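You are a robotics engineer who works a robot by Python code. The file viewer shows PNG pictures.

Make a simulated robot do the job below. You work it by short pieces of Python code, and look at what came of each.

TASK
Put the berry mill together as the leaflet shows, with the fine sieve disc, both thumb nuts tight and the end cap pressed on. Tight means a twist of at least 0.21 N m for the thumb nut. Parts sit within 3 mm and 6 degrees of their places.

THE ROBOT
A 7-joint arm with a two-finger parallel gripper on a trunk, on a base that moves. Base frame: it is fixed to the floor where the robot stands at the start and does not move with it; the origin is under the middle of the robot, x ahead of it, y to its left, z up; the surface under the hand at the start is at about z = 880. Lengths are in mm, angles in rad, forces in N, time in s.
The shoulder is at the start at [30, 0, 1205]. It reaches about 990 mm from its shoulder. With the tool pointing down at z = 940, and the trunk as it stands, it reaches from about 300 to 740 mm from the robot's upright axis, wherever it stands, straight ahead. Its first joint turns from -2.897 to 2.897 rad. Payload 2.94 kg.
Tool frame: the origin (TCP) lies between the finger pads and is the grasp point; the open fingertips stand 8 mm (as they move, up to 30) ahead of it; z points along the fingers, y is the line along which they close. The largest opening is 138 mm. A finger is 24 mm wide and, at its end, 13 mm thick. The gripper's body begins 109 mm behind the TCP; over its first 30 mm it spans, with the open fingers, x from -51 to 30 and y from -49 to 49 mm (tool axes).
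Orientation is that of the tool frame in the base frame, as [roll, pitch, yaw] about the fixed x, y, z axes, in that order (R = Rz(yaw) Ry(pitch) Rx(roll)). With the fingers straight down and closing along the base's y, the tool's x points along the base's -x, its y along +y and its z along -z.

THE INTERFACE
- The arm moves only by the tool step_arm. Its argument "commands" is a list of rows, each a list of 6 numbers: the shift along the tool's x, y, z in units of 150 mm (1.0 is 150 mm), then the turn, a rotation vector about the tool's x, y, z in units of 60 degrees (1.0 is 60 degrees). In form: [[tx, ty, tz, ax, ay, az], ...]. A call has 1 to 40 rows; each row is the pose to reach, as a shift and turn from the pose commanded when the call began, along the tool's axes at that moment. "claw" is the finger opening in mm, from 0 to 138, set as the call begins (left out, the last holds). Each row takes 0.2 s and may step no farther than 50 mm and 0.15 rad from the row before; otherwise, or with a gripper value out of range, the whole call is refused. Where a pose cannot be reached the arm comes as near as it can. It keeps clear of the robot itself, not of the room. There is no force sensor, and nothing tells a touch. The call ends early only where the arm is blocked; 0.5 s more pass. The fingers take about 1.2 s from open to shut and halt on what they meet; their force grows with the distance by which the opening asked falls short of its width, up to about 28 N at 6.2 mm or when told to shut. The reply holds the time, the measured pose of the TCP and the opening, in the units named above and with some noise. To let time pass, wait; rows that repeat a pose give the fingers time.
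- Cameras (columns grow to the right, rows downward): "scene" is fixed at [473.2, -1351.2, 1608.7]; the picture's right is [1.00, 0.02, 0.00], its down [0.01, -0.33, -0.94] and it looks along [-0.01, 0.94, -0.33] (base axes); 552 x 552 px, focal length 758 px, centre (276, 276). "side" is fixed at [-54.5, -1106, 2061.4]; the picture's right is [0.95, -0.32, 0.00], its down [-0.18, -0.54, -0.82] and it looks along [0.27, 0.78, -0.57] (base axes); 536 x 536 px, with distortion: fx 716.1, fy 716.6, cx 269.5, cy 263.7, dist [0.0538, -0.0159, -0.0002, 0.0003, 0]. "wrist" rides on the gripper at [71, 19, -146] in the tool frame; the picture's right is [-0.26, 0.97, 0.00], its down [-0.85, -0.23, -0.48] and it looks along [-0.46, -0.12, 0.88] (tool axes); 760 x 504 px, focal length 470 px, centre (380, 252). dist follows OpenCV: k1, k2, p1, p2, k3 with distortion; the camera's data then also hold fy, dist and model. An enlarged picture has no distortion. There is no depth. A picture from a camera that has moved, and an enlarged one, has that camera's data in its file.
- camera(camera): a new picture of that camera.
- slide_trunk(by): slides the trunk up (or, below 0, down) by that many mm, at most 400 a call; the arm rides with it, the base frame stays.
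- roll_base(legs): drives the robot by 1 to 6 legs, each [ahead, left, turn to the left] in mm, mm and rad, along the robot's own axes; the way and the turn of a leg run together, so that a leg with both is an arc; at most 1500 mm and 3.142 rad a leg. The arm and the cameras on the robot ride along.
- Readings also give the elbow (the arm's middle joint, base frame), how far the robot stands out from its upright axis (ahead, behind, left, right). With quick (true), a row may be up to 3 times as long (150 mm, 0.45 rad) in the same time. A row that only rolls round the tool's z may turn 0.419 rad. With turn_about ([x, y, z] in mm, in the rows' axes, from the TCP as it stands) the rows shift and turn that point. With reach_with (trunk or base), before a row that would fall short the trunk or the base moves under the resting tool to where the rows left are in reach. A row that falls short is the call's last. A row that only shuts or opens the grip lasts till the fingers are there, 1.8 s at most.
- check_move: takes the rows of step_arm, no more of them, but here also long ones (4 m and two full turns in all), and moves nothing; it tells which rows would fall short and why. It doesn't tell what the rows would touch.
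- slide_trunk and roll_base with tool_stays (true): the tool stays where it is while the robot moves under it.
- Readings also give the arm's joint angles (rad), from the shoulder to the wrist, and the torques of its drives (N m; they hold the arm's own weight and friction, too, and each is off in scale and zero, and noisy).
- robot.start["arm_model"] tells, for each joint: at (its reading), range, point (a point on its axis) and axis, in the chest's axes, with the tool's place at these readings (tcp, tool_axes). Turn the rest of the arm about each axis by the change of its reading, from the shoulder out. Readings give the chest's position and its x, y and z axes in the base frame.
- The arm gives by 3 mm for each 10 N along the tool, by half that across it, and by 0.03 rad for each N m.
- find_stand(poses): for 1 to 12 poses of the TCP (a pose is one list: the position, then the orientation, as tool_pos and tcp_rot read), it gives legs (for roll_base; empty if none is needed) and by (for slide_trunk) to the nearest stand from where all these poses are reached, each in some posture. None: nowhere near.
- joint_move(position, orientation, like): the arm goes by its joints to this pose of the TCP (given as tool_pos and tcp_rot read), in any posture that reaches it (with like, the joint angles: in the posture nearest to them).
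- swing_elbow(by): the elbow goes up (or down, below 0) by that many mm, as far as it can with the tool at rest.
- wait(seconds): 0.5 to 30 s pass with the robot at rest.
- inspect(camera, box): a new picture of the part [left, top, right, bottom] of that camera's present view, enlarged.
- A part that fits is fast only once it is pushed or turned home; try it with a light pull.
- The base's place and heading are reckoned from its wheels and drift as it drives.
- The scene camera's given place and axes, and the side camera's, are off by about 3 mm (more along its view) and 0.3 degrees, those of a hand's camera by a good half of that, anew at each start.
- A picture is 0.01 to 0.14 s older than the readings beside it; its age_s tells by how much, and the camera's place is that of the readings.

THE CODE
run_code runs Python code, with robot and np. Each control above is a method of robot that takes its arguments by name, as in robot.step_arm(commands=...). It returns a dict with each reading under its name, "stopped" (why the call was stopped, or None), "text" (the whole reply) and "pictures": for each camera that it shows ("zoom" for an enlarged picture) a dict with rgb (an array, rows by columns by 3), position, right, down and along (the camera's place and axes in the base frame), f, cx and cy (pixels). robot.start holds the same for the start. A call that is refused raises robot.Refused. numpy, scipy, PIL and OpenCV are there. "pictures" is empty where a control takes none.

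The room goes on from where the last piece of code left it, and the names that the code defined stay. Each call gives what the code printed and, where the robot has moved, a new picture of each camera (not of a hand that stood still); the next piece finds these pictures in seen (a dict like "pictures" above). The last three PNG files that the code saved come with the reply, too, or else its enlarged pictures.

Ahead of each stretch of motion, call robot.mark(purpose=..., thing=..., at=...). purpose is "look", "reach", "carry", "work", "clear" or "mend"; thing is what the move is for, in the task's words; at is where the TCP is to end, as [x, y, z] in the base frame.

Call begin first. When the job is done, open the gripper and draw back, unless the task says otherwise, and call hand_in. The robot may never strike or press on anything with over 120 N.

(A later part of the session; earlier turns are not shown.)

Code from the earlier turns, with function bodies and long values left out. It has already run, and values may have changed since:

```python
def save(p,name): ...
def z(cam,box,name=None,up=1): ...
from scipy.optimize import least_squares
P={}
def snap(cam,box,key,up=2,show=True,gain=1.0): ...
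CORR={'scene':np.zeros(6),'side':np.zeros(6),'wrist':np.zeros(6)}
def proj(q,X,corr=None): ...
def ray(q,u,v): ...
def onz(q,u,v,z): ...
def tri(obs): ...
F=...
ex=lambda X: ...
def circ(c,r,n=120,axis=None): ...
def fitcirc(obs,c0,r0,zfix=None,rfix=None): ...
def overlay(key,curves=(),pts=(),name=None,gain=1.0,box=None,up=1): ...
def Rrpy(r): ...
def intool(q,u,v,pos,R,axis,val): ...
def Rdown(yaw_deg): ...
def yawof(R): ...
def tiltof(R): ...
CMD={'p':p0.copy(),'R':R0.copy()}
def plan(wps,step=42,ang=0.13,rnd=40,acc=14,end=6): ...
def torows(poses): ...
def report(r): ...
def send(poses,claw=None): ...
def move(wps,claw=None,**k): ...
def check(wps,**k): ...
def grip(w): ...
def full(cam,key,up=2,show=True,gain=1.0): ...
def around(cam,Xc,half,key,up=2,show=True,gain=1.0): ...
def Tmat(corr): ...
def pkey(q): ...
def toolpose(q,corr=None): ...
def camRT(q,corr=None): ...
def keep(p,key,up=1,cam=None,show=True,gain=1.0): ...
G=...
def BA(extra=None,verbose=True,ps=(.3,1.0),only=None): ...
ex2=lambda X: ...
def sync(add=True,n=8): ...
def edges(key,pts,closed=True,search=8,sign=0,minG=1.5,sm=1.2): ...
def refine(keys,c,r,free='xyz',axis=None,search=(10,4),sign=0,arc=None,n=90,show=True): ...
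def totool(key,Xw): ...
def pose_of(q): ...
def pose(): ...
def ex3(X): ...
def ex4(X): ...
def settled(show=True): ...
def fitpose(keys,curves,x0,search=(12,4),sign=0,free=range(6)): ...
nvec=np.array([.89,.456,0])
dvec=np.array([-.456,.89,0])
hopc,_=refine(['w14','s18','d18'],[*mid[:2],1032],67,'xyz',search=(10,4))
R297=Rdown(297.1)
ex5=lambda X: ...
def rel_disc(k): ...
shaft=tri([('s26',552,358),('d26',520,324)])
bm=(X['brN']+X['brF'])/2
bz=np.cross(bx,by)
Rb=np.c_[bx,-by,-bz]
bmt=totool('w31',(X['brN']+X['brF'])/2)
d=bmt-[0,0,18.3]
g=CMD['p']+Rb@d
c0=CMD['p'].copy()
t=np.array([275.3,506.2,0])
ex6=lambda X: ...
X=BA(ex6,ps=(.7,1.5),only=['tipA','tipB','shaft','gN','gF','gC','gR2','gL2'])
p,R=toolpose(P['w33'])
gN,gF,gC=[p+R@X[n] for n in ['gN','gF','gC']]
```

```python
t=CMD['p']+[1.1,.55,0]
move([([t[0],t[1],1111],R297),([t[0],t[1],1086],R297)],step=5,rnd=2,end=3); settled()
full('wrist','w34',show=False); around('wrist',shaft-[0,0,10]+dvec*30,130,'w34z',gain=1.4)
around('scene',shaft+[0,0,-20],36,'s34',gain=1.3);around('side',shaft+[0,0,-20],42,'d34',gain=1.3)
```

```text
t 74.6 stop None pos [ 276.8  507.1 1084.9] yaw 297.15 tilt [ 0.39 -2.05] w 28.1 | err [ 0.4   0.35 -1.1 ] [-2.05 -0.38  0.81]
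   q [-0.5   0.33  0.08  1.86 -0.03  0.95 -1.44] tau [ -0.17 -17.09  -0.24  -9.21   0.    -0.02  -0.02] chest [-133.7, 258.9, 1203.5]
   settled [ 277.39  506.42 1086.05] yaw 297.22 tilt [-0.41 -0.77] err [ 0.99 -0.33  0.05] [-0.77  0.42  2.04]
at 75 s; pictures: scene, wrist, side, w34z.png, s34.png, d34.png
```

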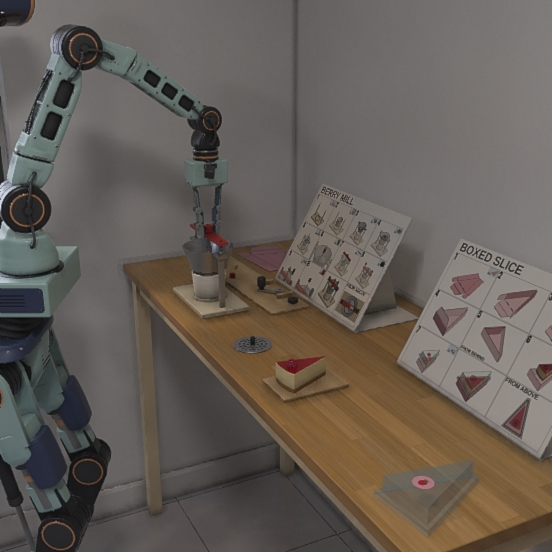

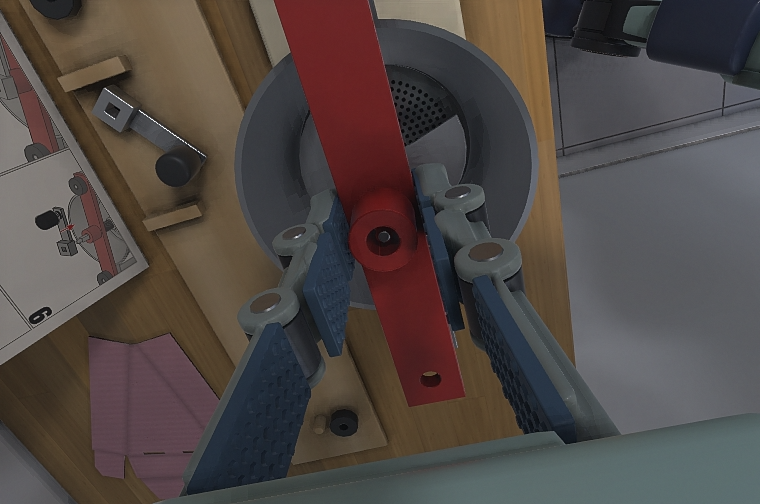

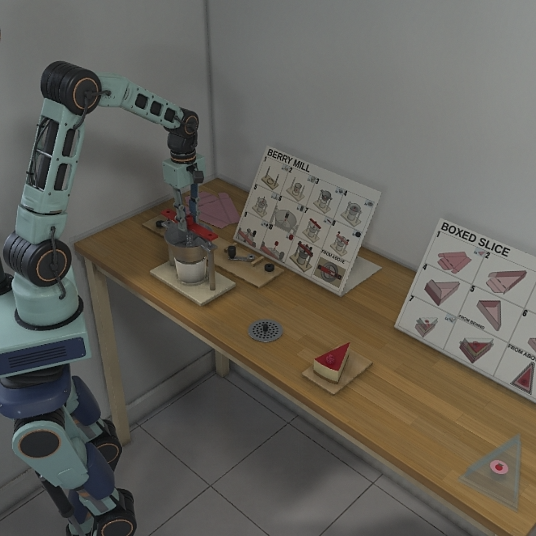

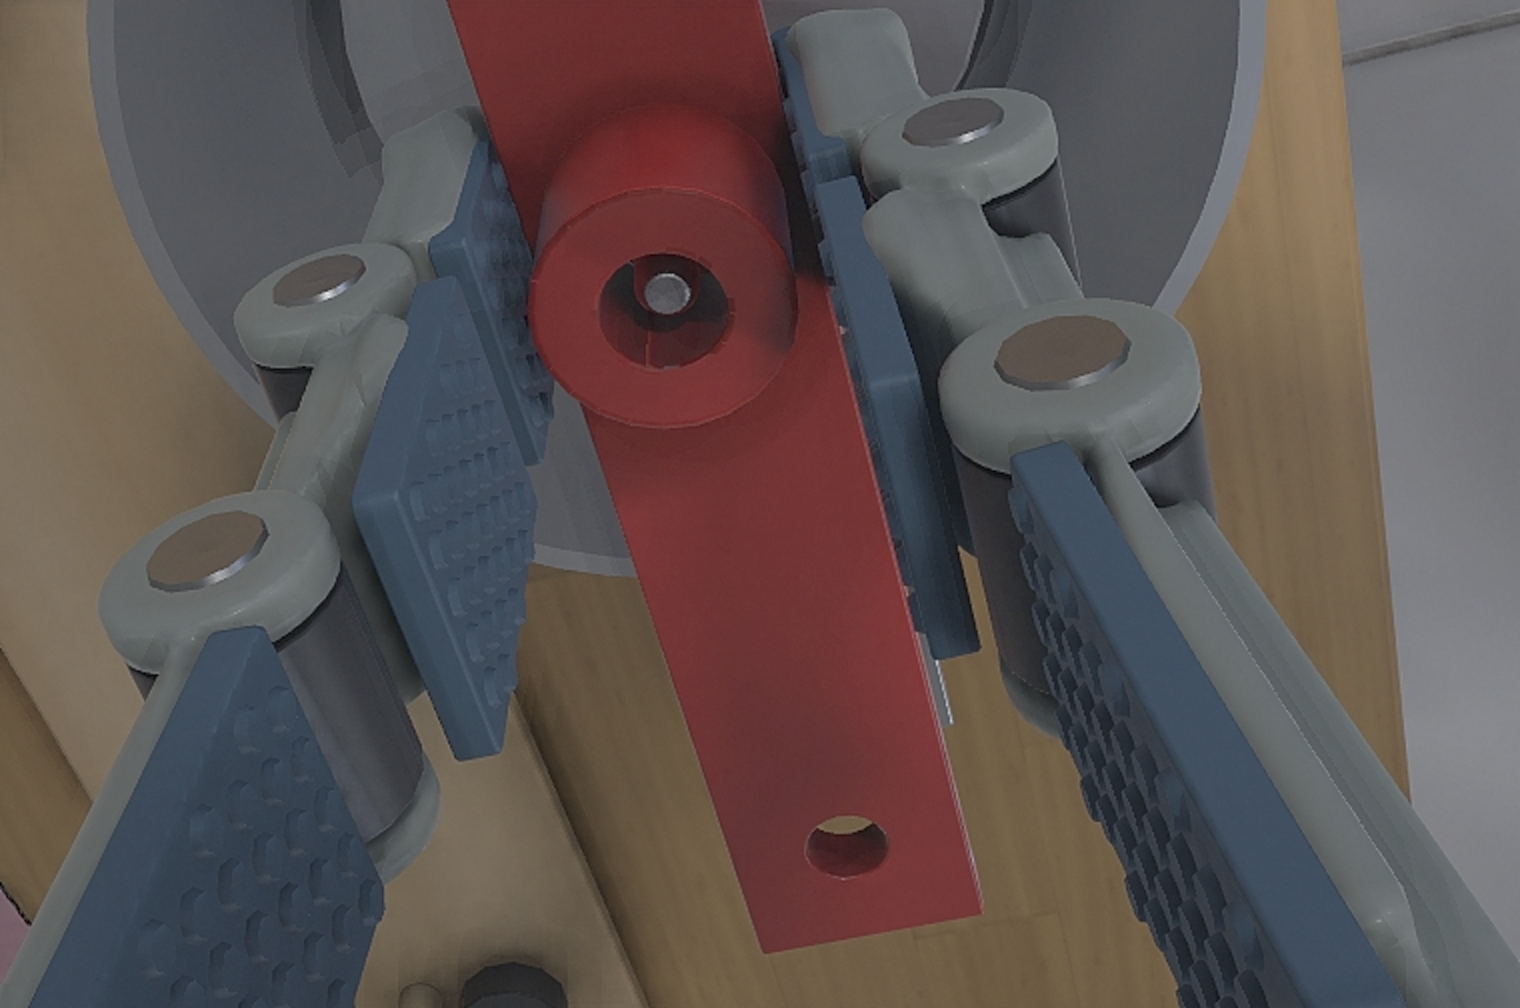

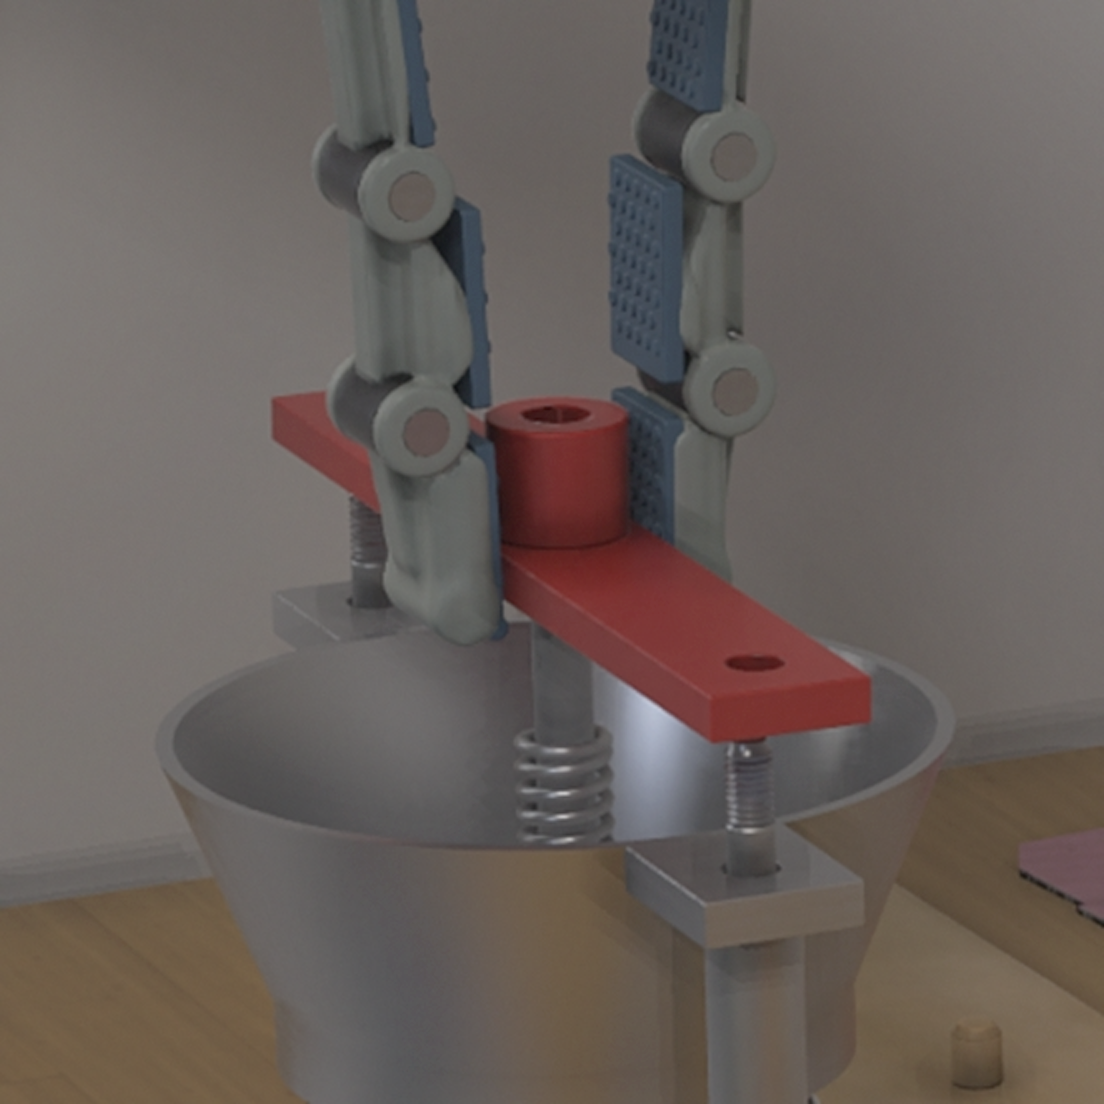

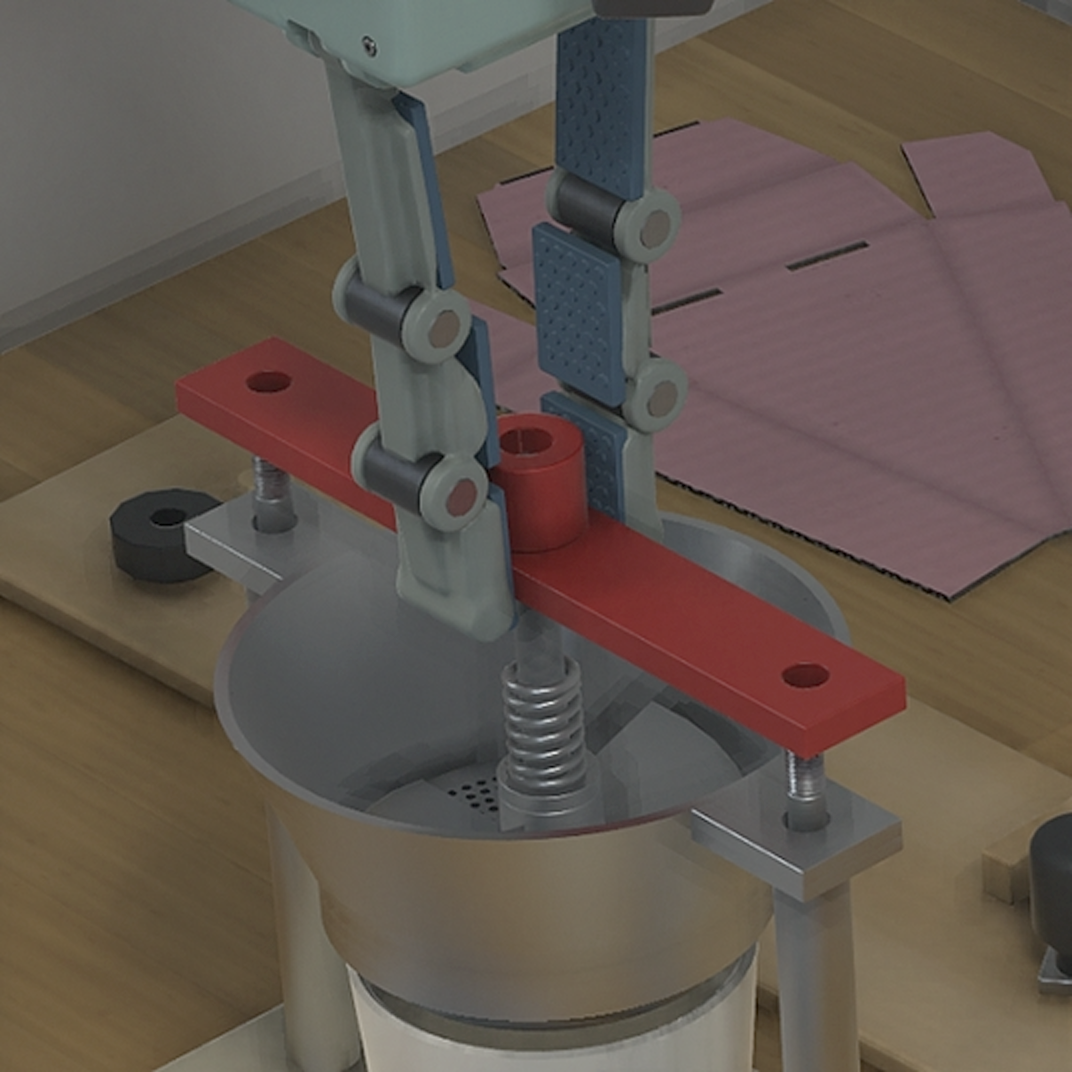

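```python
def solvepose(key,tool_obs=(),world_obs=(),rim=None):
    """true hand pose for the pictures taken with key; tool_obs: (pic,point in tool,u,v) in fixed views, world_obs: (wrist pic, world point,u,v)"""
    pk=pkey(P[key]); CORR.setdefault(pk,np.zeros(6))
    E=[]
    if rim is not None:
        hh,_=refine([rim],HOP,67,'xyz',search=(12,4),show=False); cr=circ(hh,67); E=edges(rim,cr,search=3)
    def res(x):
        V=dict(CORR); V[pk]=x; p,R=toolpose(P[key],V); o=[x[:3]/1.0,x[3:]/1.5]
        for k,Y,u,v in tool_obs: o.append((proj(k,p+R@Y,V)-[u,v])/1.2)
        for k,Y,u,v in world_obs: o.append((proj(k,Y,V)-[u,v])/1.5)
        if E:
            uv=proj(rim,circ(HOP,67),V); o.append(np.array([(uv[i]-q)@n for i,q,n in E])/4)
        return np.concatenate(o)
    s=least_squares(res,CORR[pk],loss='soft_l1'); CORR[pk]=s.x; p,R=toolpose(P[key])
    print('pose',p,'yaw %.2f'%yawof(R),'tilt',tiltof(R),'corr',s.x,'maxres %.1f'%abs(s.fun[6:]).max(),'cmd err',p-CMD['p']); return p,R
HOP,_=refine(['s26','d26','w33','w30z'],hopc,67,'xyz',search=(8,3))
p,R=solvepose('w34',[('s34',X['gN'],755,662),('d34',X['gN'],806,675),('d34',X['gF'],268,381),('s34',X['gC'],556,414),('d34',X['gC'],525,441),('s34',X['gR2'],426,431),('d34',X['gR2'],461,497),('s34',X['gL2'],735,390),('d34',X['gL2'],662,398)],rim='w34')
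gN,gF=[p+R@X[n] for n in ['gN','gF']]; print('A',X['tipA']-gN,'B',X['tipB']-gF)
```

```text
refine ['s26', 'd26', 'w33', 'w30z'] [ 274.51  506.36 1032.78   67.  ] n 223 inl 207 med 0.51
pose [ 275.75  506.65 1084.88] yaw 297.22 tilt [-0.38 -0.43] corr [-1.64  0.23 -1.17  0.35 -0.04  0.02] maxres 0.9 cmd err [-0.65 -0.1  -1.12]
A [ -1.39  -0.48 -12.61] B [ -1.36  -0.45 -12.73]
at 75 s; pictures: none, as the robot has not moved
```

```python
t=CMD['p']+[-.85,-.3,0]
move([([t[0],t[1],1083],R297),([t[0],t[1],1074],R297)],step=4,rnd=2,end=3); settled()
full('wrist','w35',show=False); around('wrist',X['tipB'],50,'w35z',up=1.5,gain=1.4)
around('scene',shaft+[0,0,-20],36,'s35',gain=1.3);around('side',shaft+[0,0,-20],42,'d35',gain=1.3)
```

```text
t 75.6 stop None pos [ 277.5  506.  1071.8] yaw 297.15 tilt [ 0.39 -2.05] w 28.1 | err [ 1.95 -0.45 -2.2 ] [-2.05 -0.38  0.81]
   q [-0.5   0.35  0.08  1.88 -0.04  0.92 -1.44] tau [  0.17 -16.53   0.3   -8.32   0.05  -0.19  -0.04] chest [-133.8, 258.9, 1203.5]
   settled [ 276.39  506.53 1072.82] yaw 297.19 tilt [ 1.41 -0.78] err [ 0.84  0.08 -1.18] [-0.79 -1.41  1.62]
at 76 s; pictures: scene, wrist, side, w35z.png, s35.png, d35.png
```

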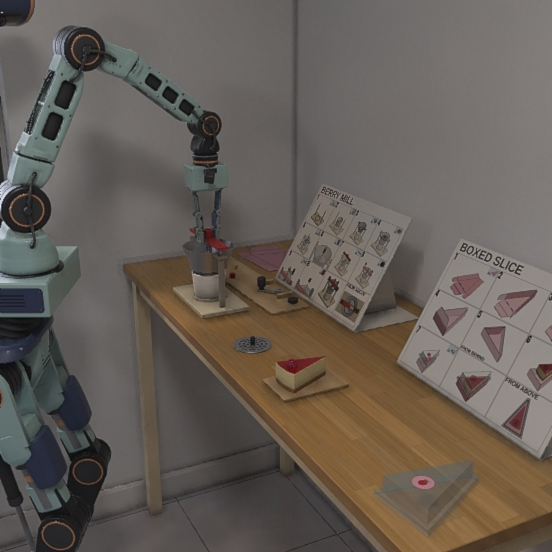

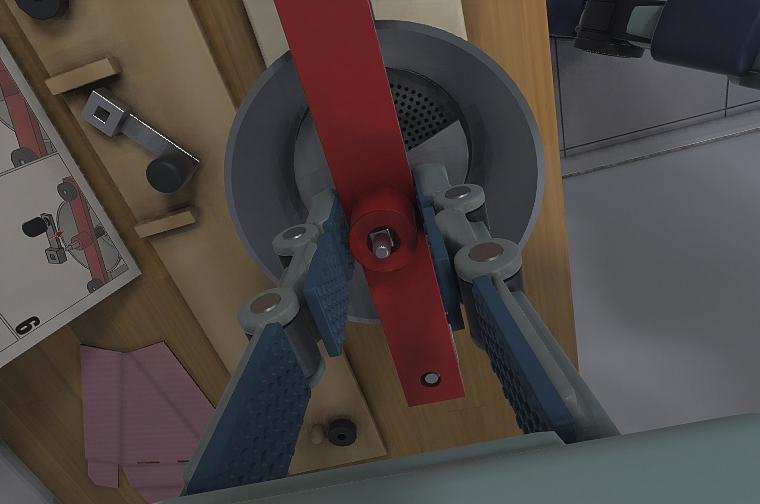

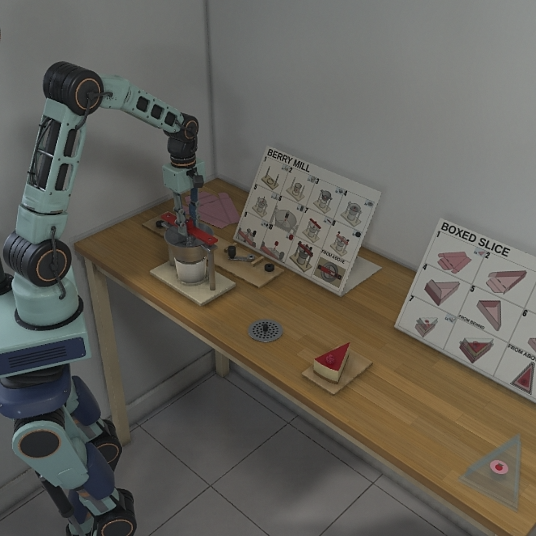

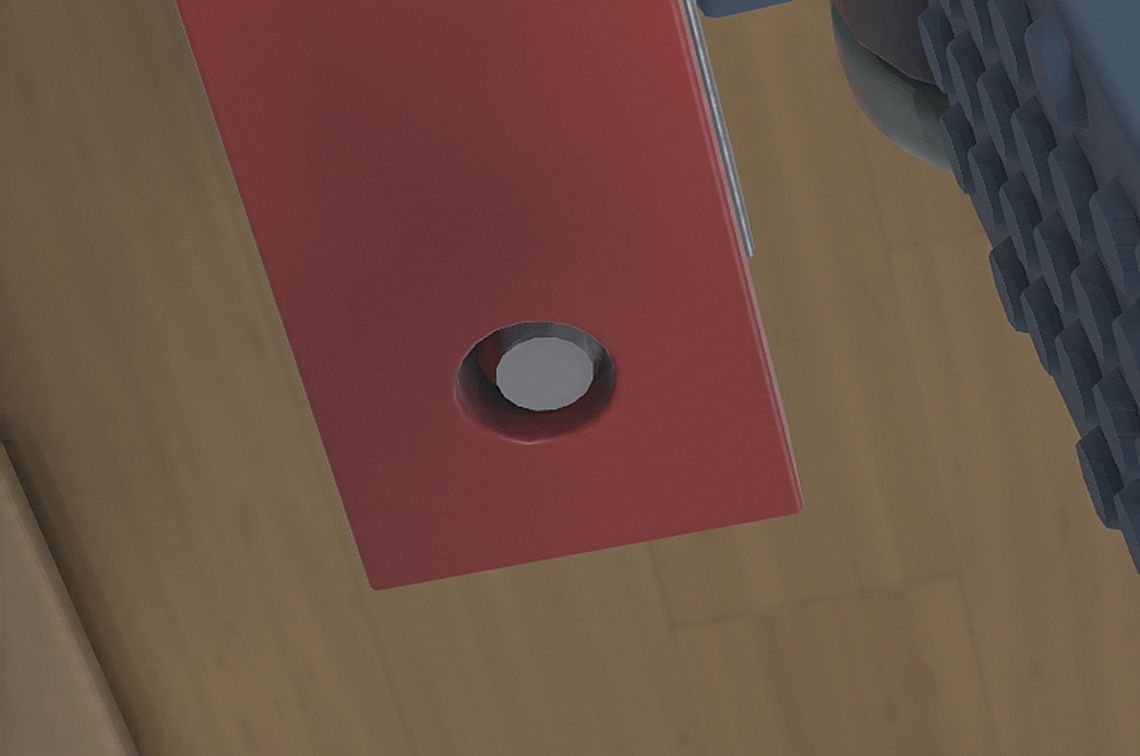

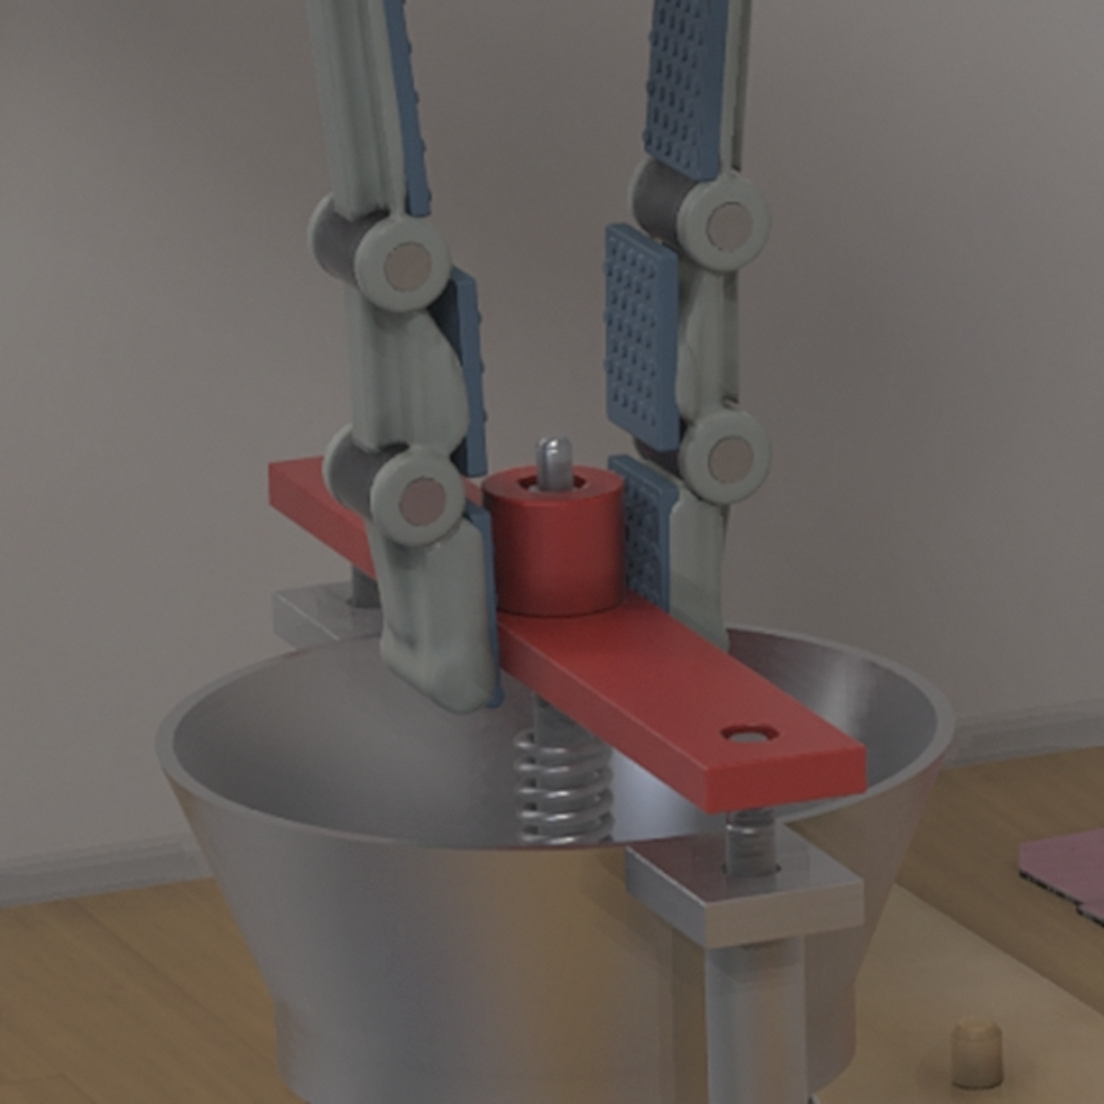

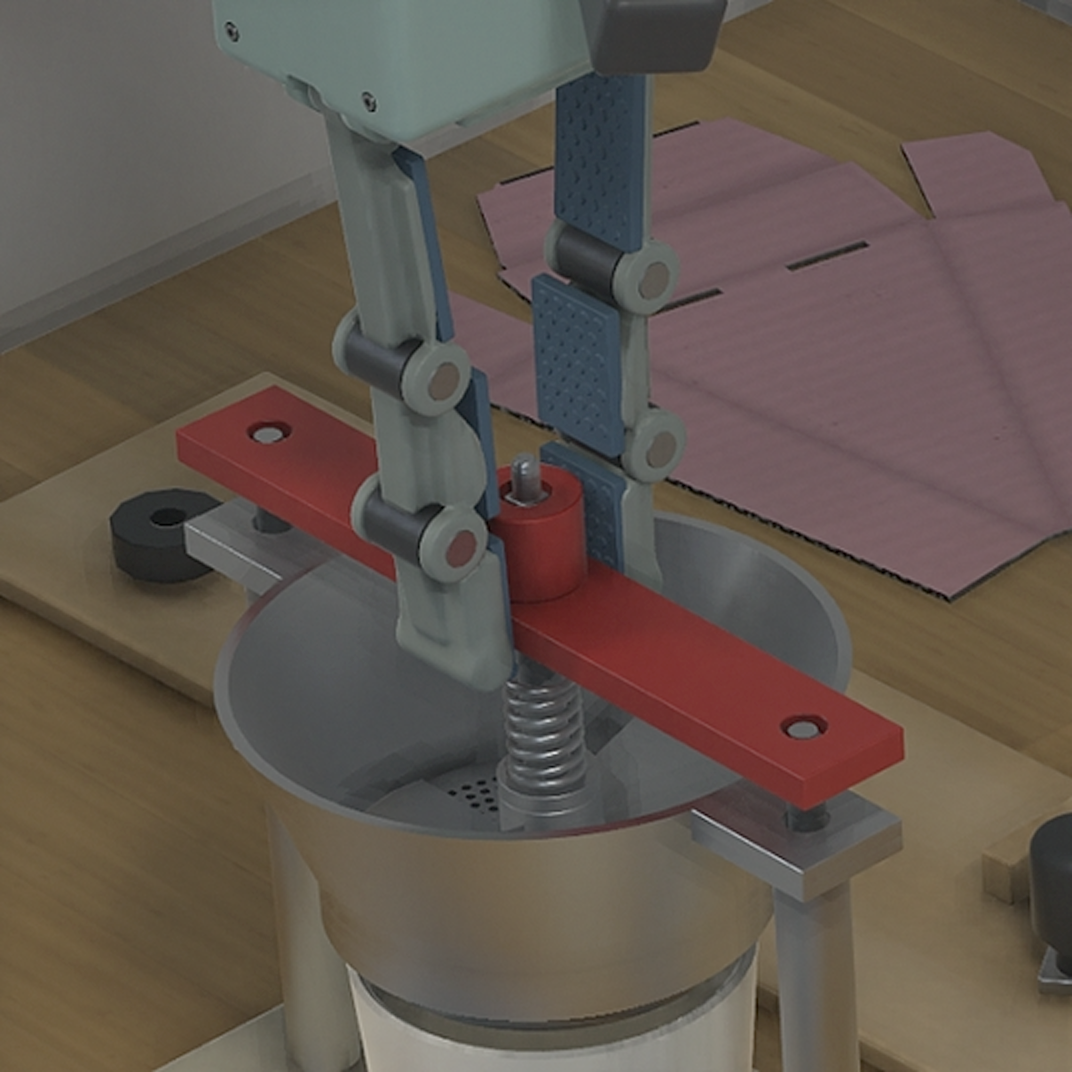

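```python
t=CMD['p']-.15*nvec
move([([t[0],t[1],1058.6],R297)],step=4,end=3); settled()
around('wrist',X['tipB']-[0,0,15],60,'w36z',up=1.5,gain=1.4)
around('scene',shaft+[0,0,-30],36,'s36',gain=1.3);around('side',shaft+[0,0,-30],42,'d36',gain=1.3)
```

```text
t 76.9 stop None pos [ 274.2  505.1 1058.5] yaw 297.15 tilt [ 1.44 -1.51] w 28.1 | err [-1.22 -1.28 -0.1 ] [-1.51 -1.44  0.81]
   q [-0.5   0.37  0.08  1.9  -0.04  0.88 -1.44] tau [  0.37 -16.05   0.24  -8.78   0.04   0.22  -0.1 ] chest [-133.8, 258.9, 1203.5]
   settled [ 275.14  506.82 1059.55] yaw 297.14 tilt [1.98 1.11] err [-0.27  0.43  0.95] [ 1.11 -1.98  0.63]
at 77 s; pictures: scene, wrist, side, w36z.png, s36.png, d36.png
```

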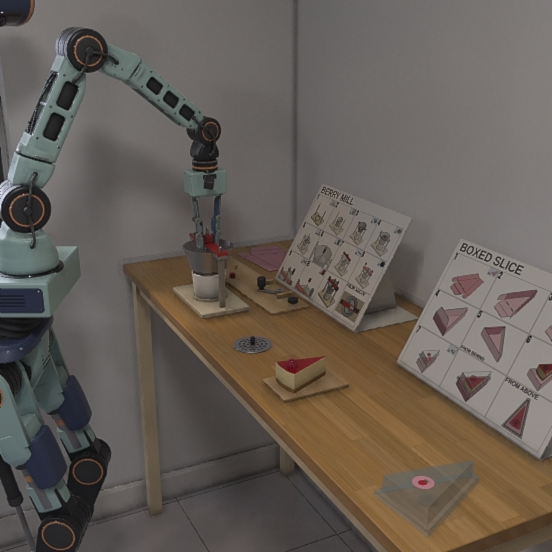

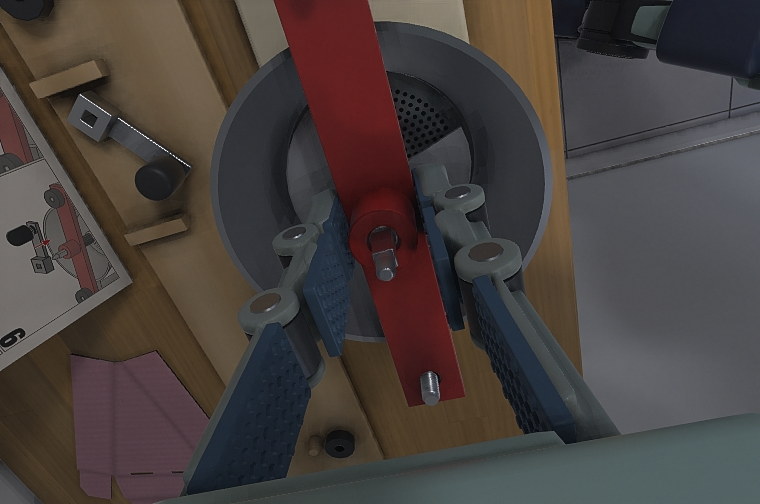

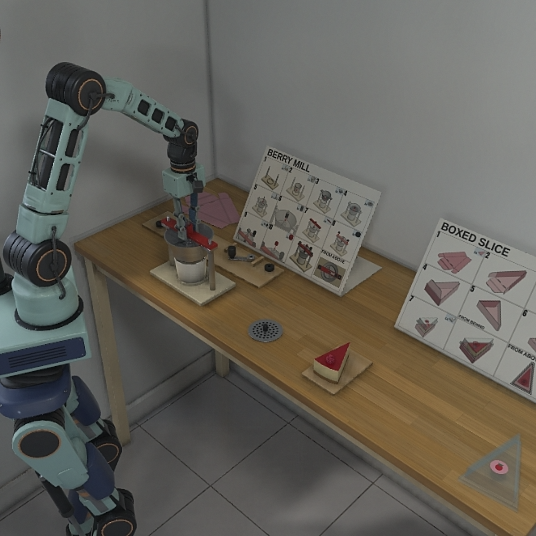

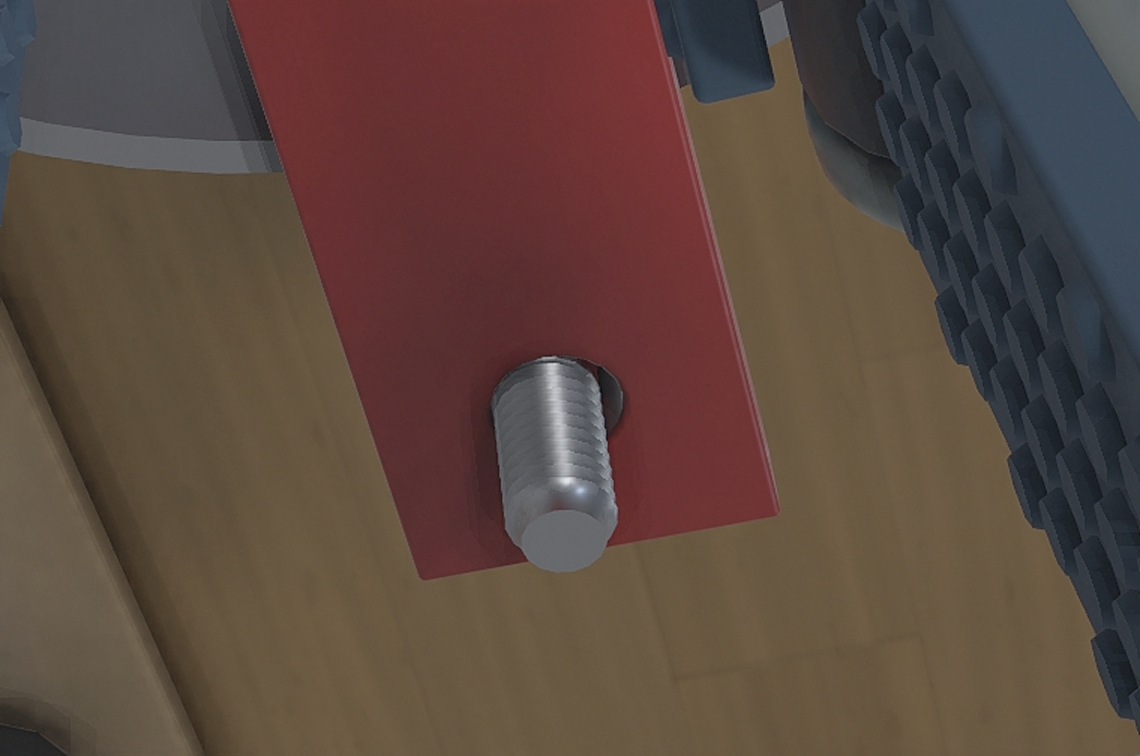

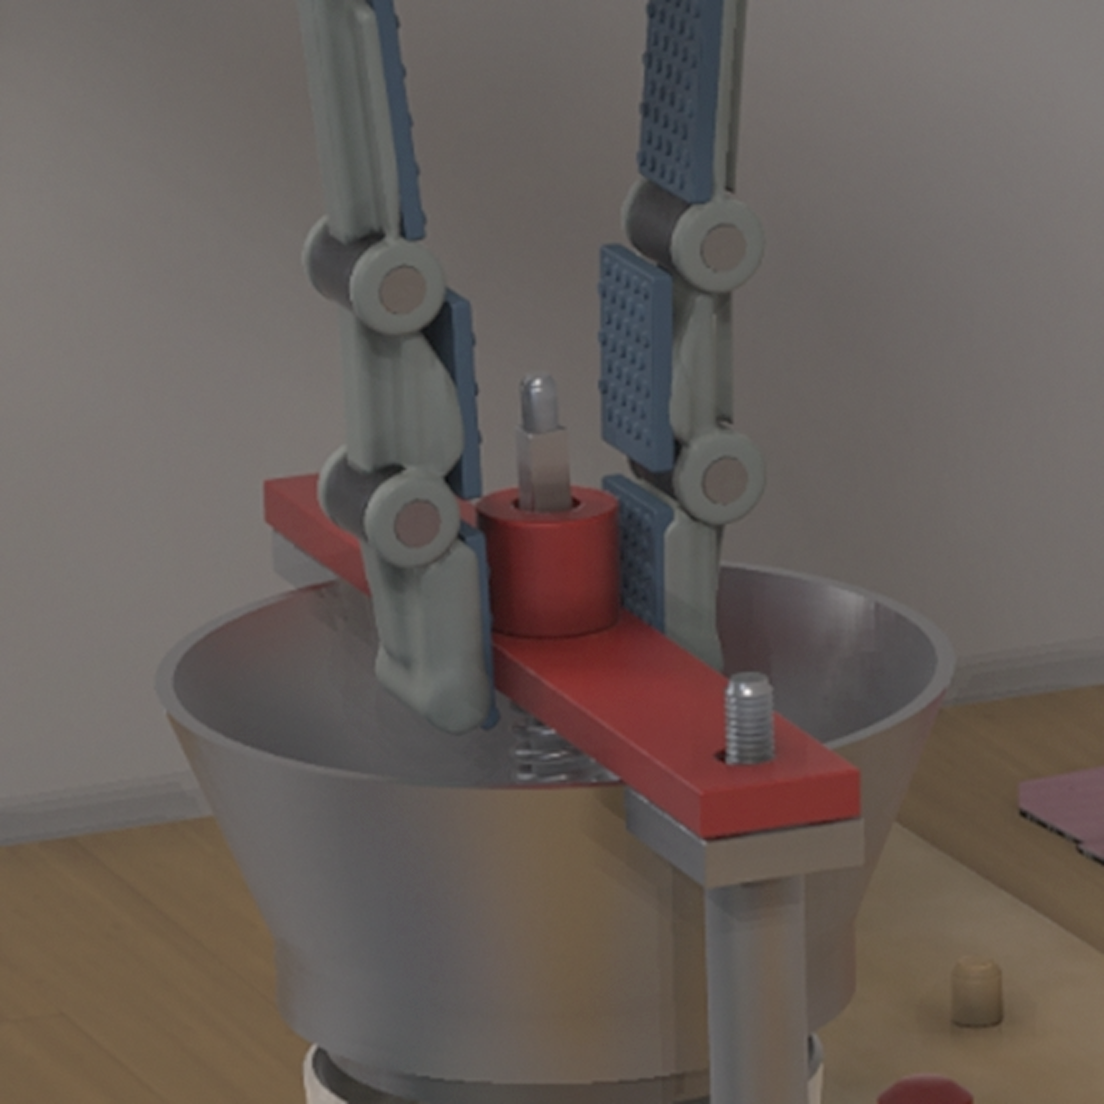

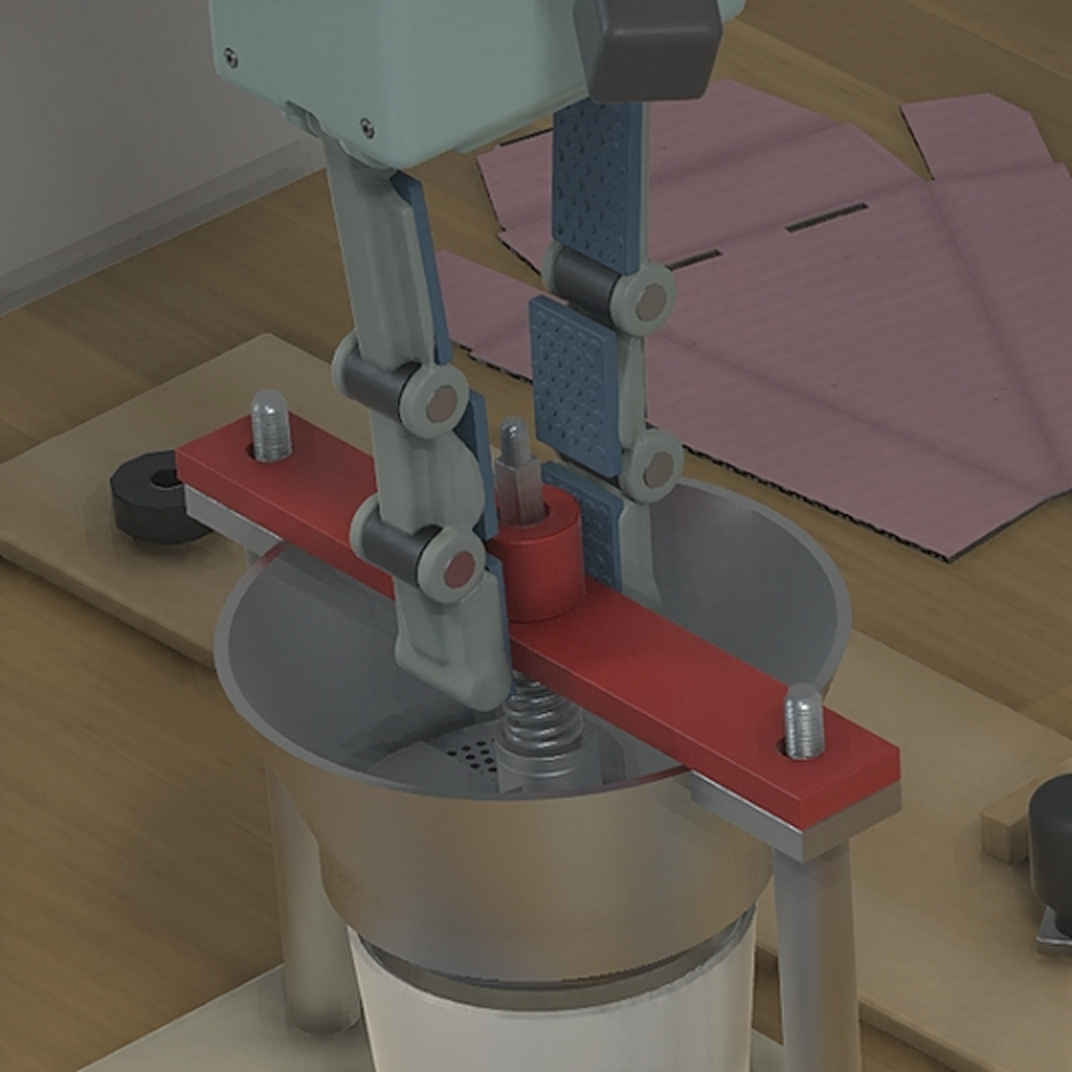

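```python
robot.mark(purpose='clear',thing='bridge',at=[t[0],t[1],1135])
grip(46); settled()
full('wrist','w37',show=False); around('wrist',shaft-[0,0,20],110,'w37z',gain=1.4)
around('scene',shaft+[0,0,-30],36,'s37',gain=1.3);around('side',shaft+[0,0,-30],42,'d37',gain=1.3)
```

```text
t 77.5 stop None pos [ 274.2  505.  1058.4] yaw 297.15 tilt [ 0.39 -2.05] w 46.4 | err [-1.22 -1.38 -0.2 ] [-2.05 -0.38  0.81]
   q [-0.5   0.37  0.08  1.9  -0.04  0.88 -1.44] tau [ -0.33 -16.48   0.28  -8.47  -0.04  -0.14  -0.06] chest [-133.9, 258.8, 1203.6]
   settled [ 275.18  506.79 1059.54] yaw 297.14 tilt [1.54 0.95] err [-0.24  0.41  0.94] [ 0.94 -1.54  0.67]
at 77 s; pictures: scene, wrist, side, w37z.png, s37.png, d37.png
```

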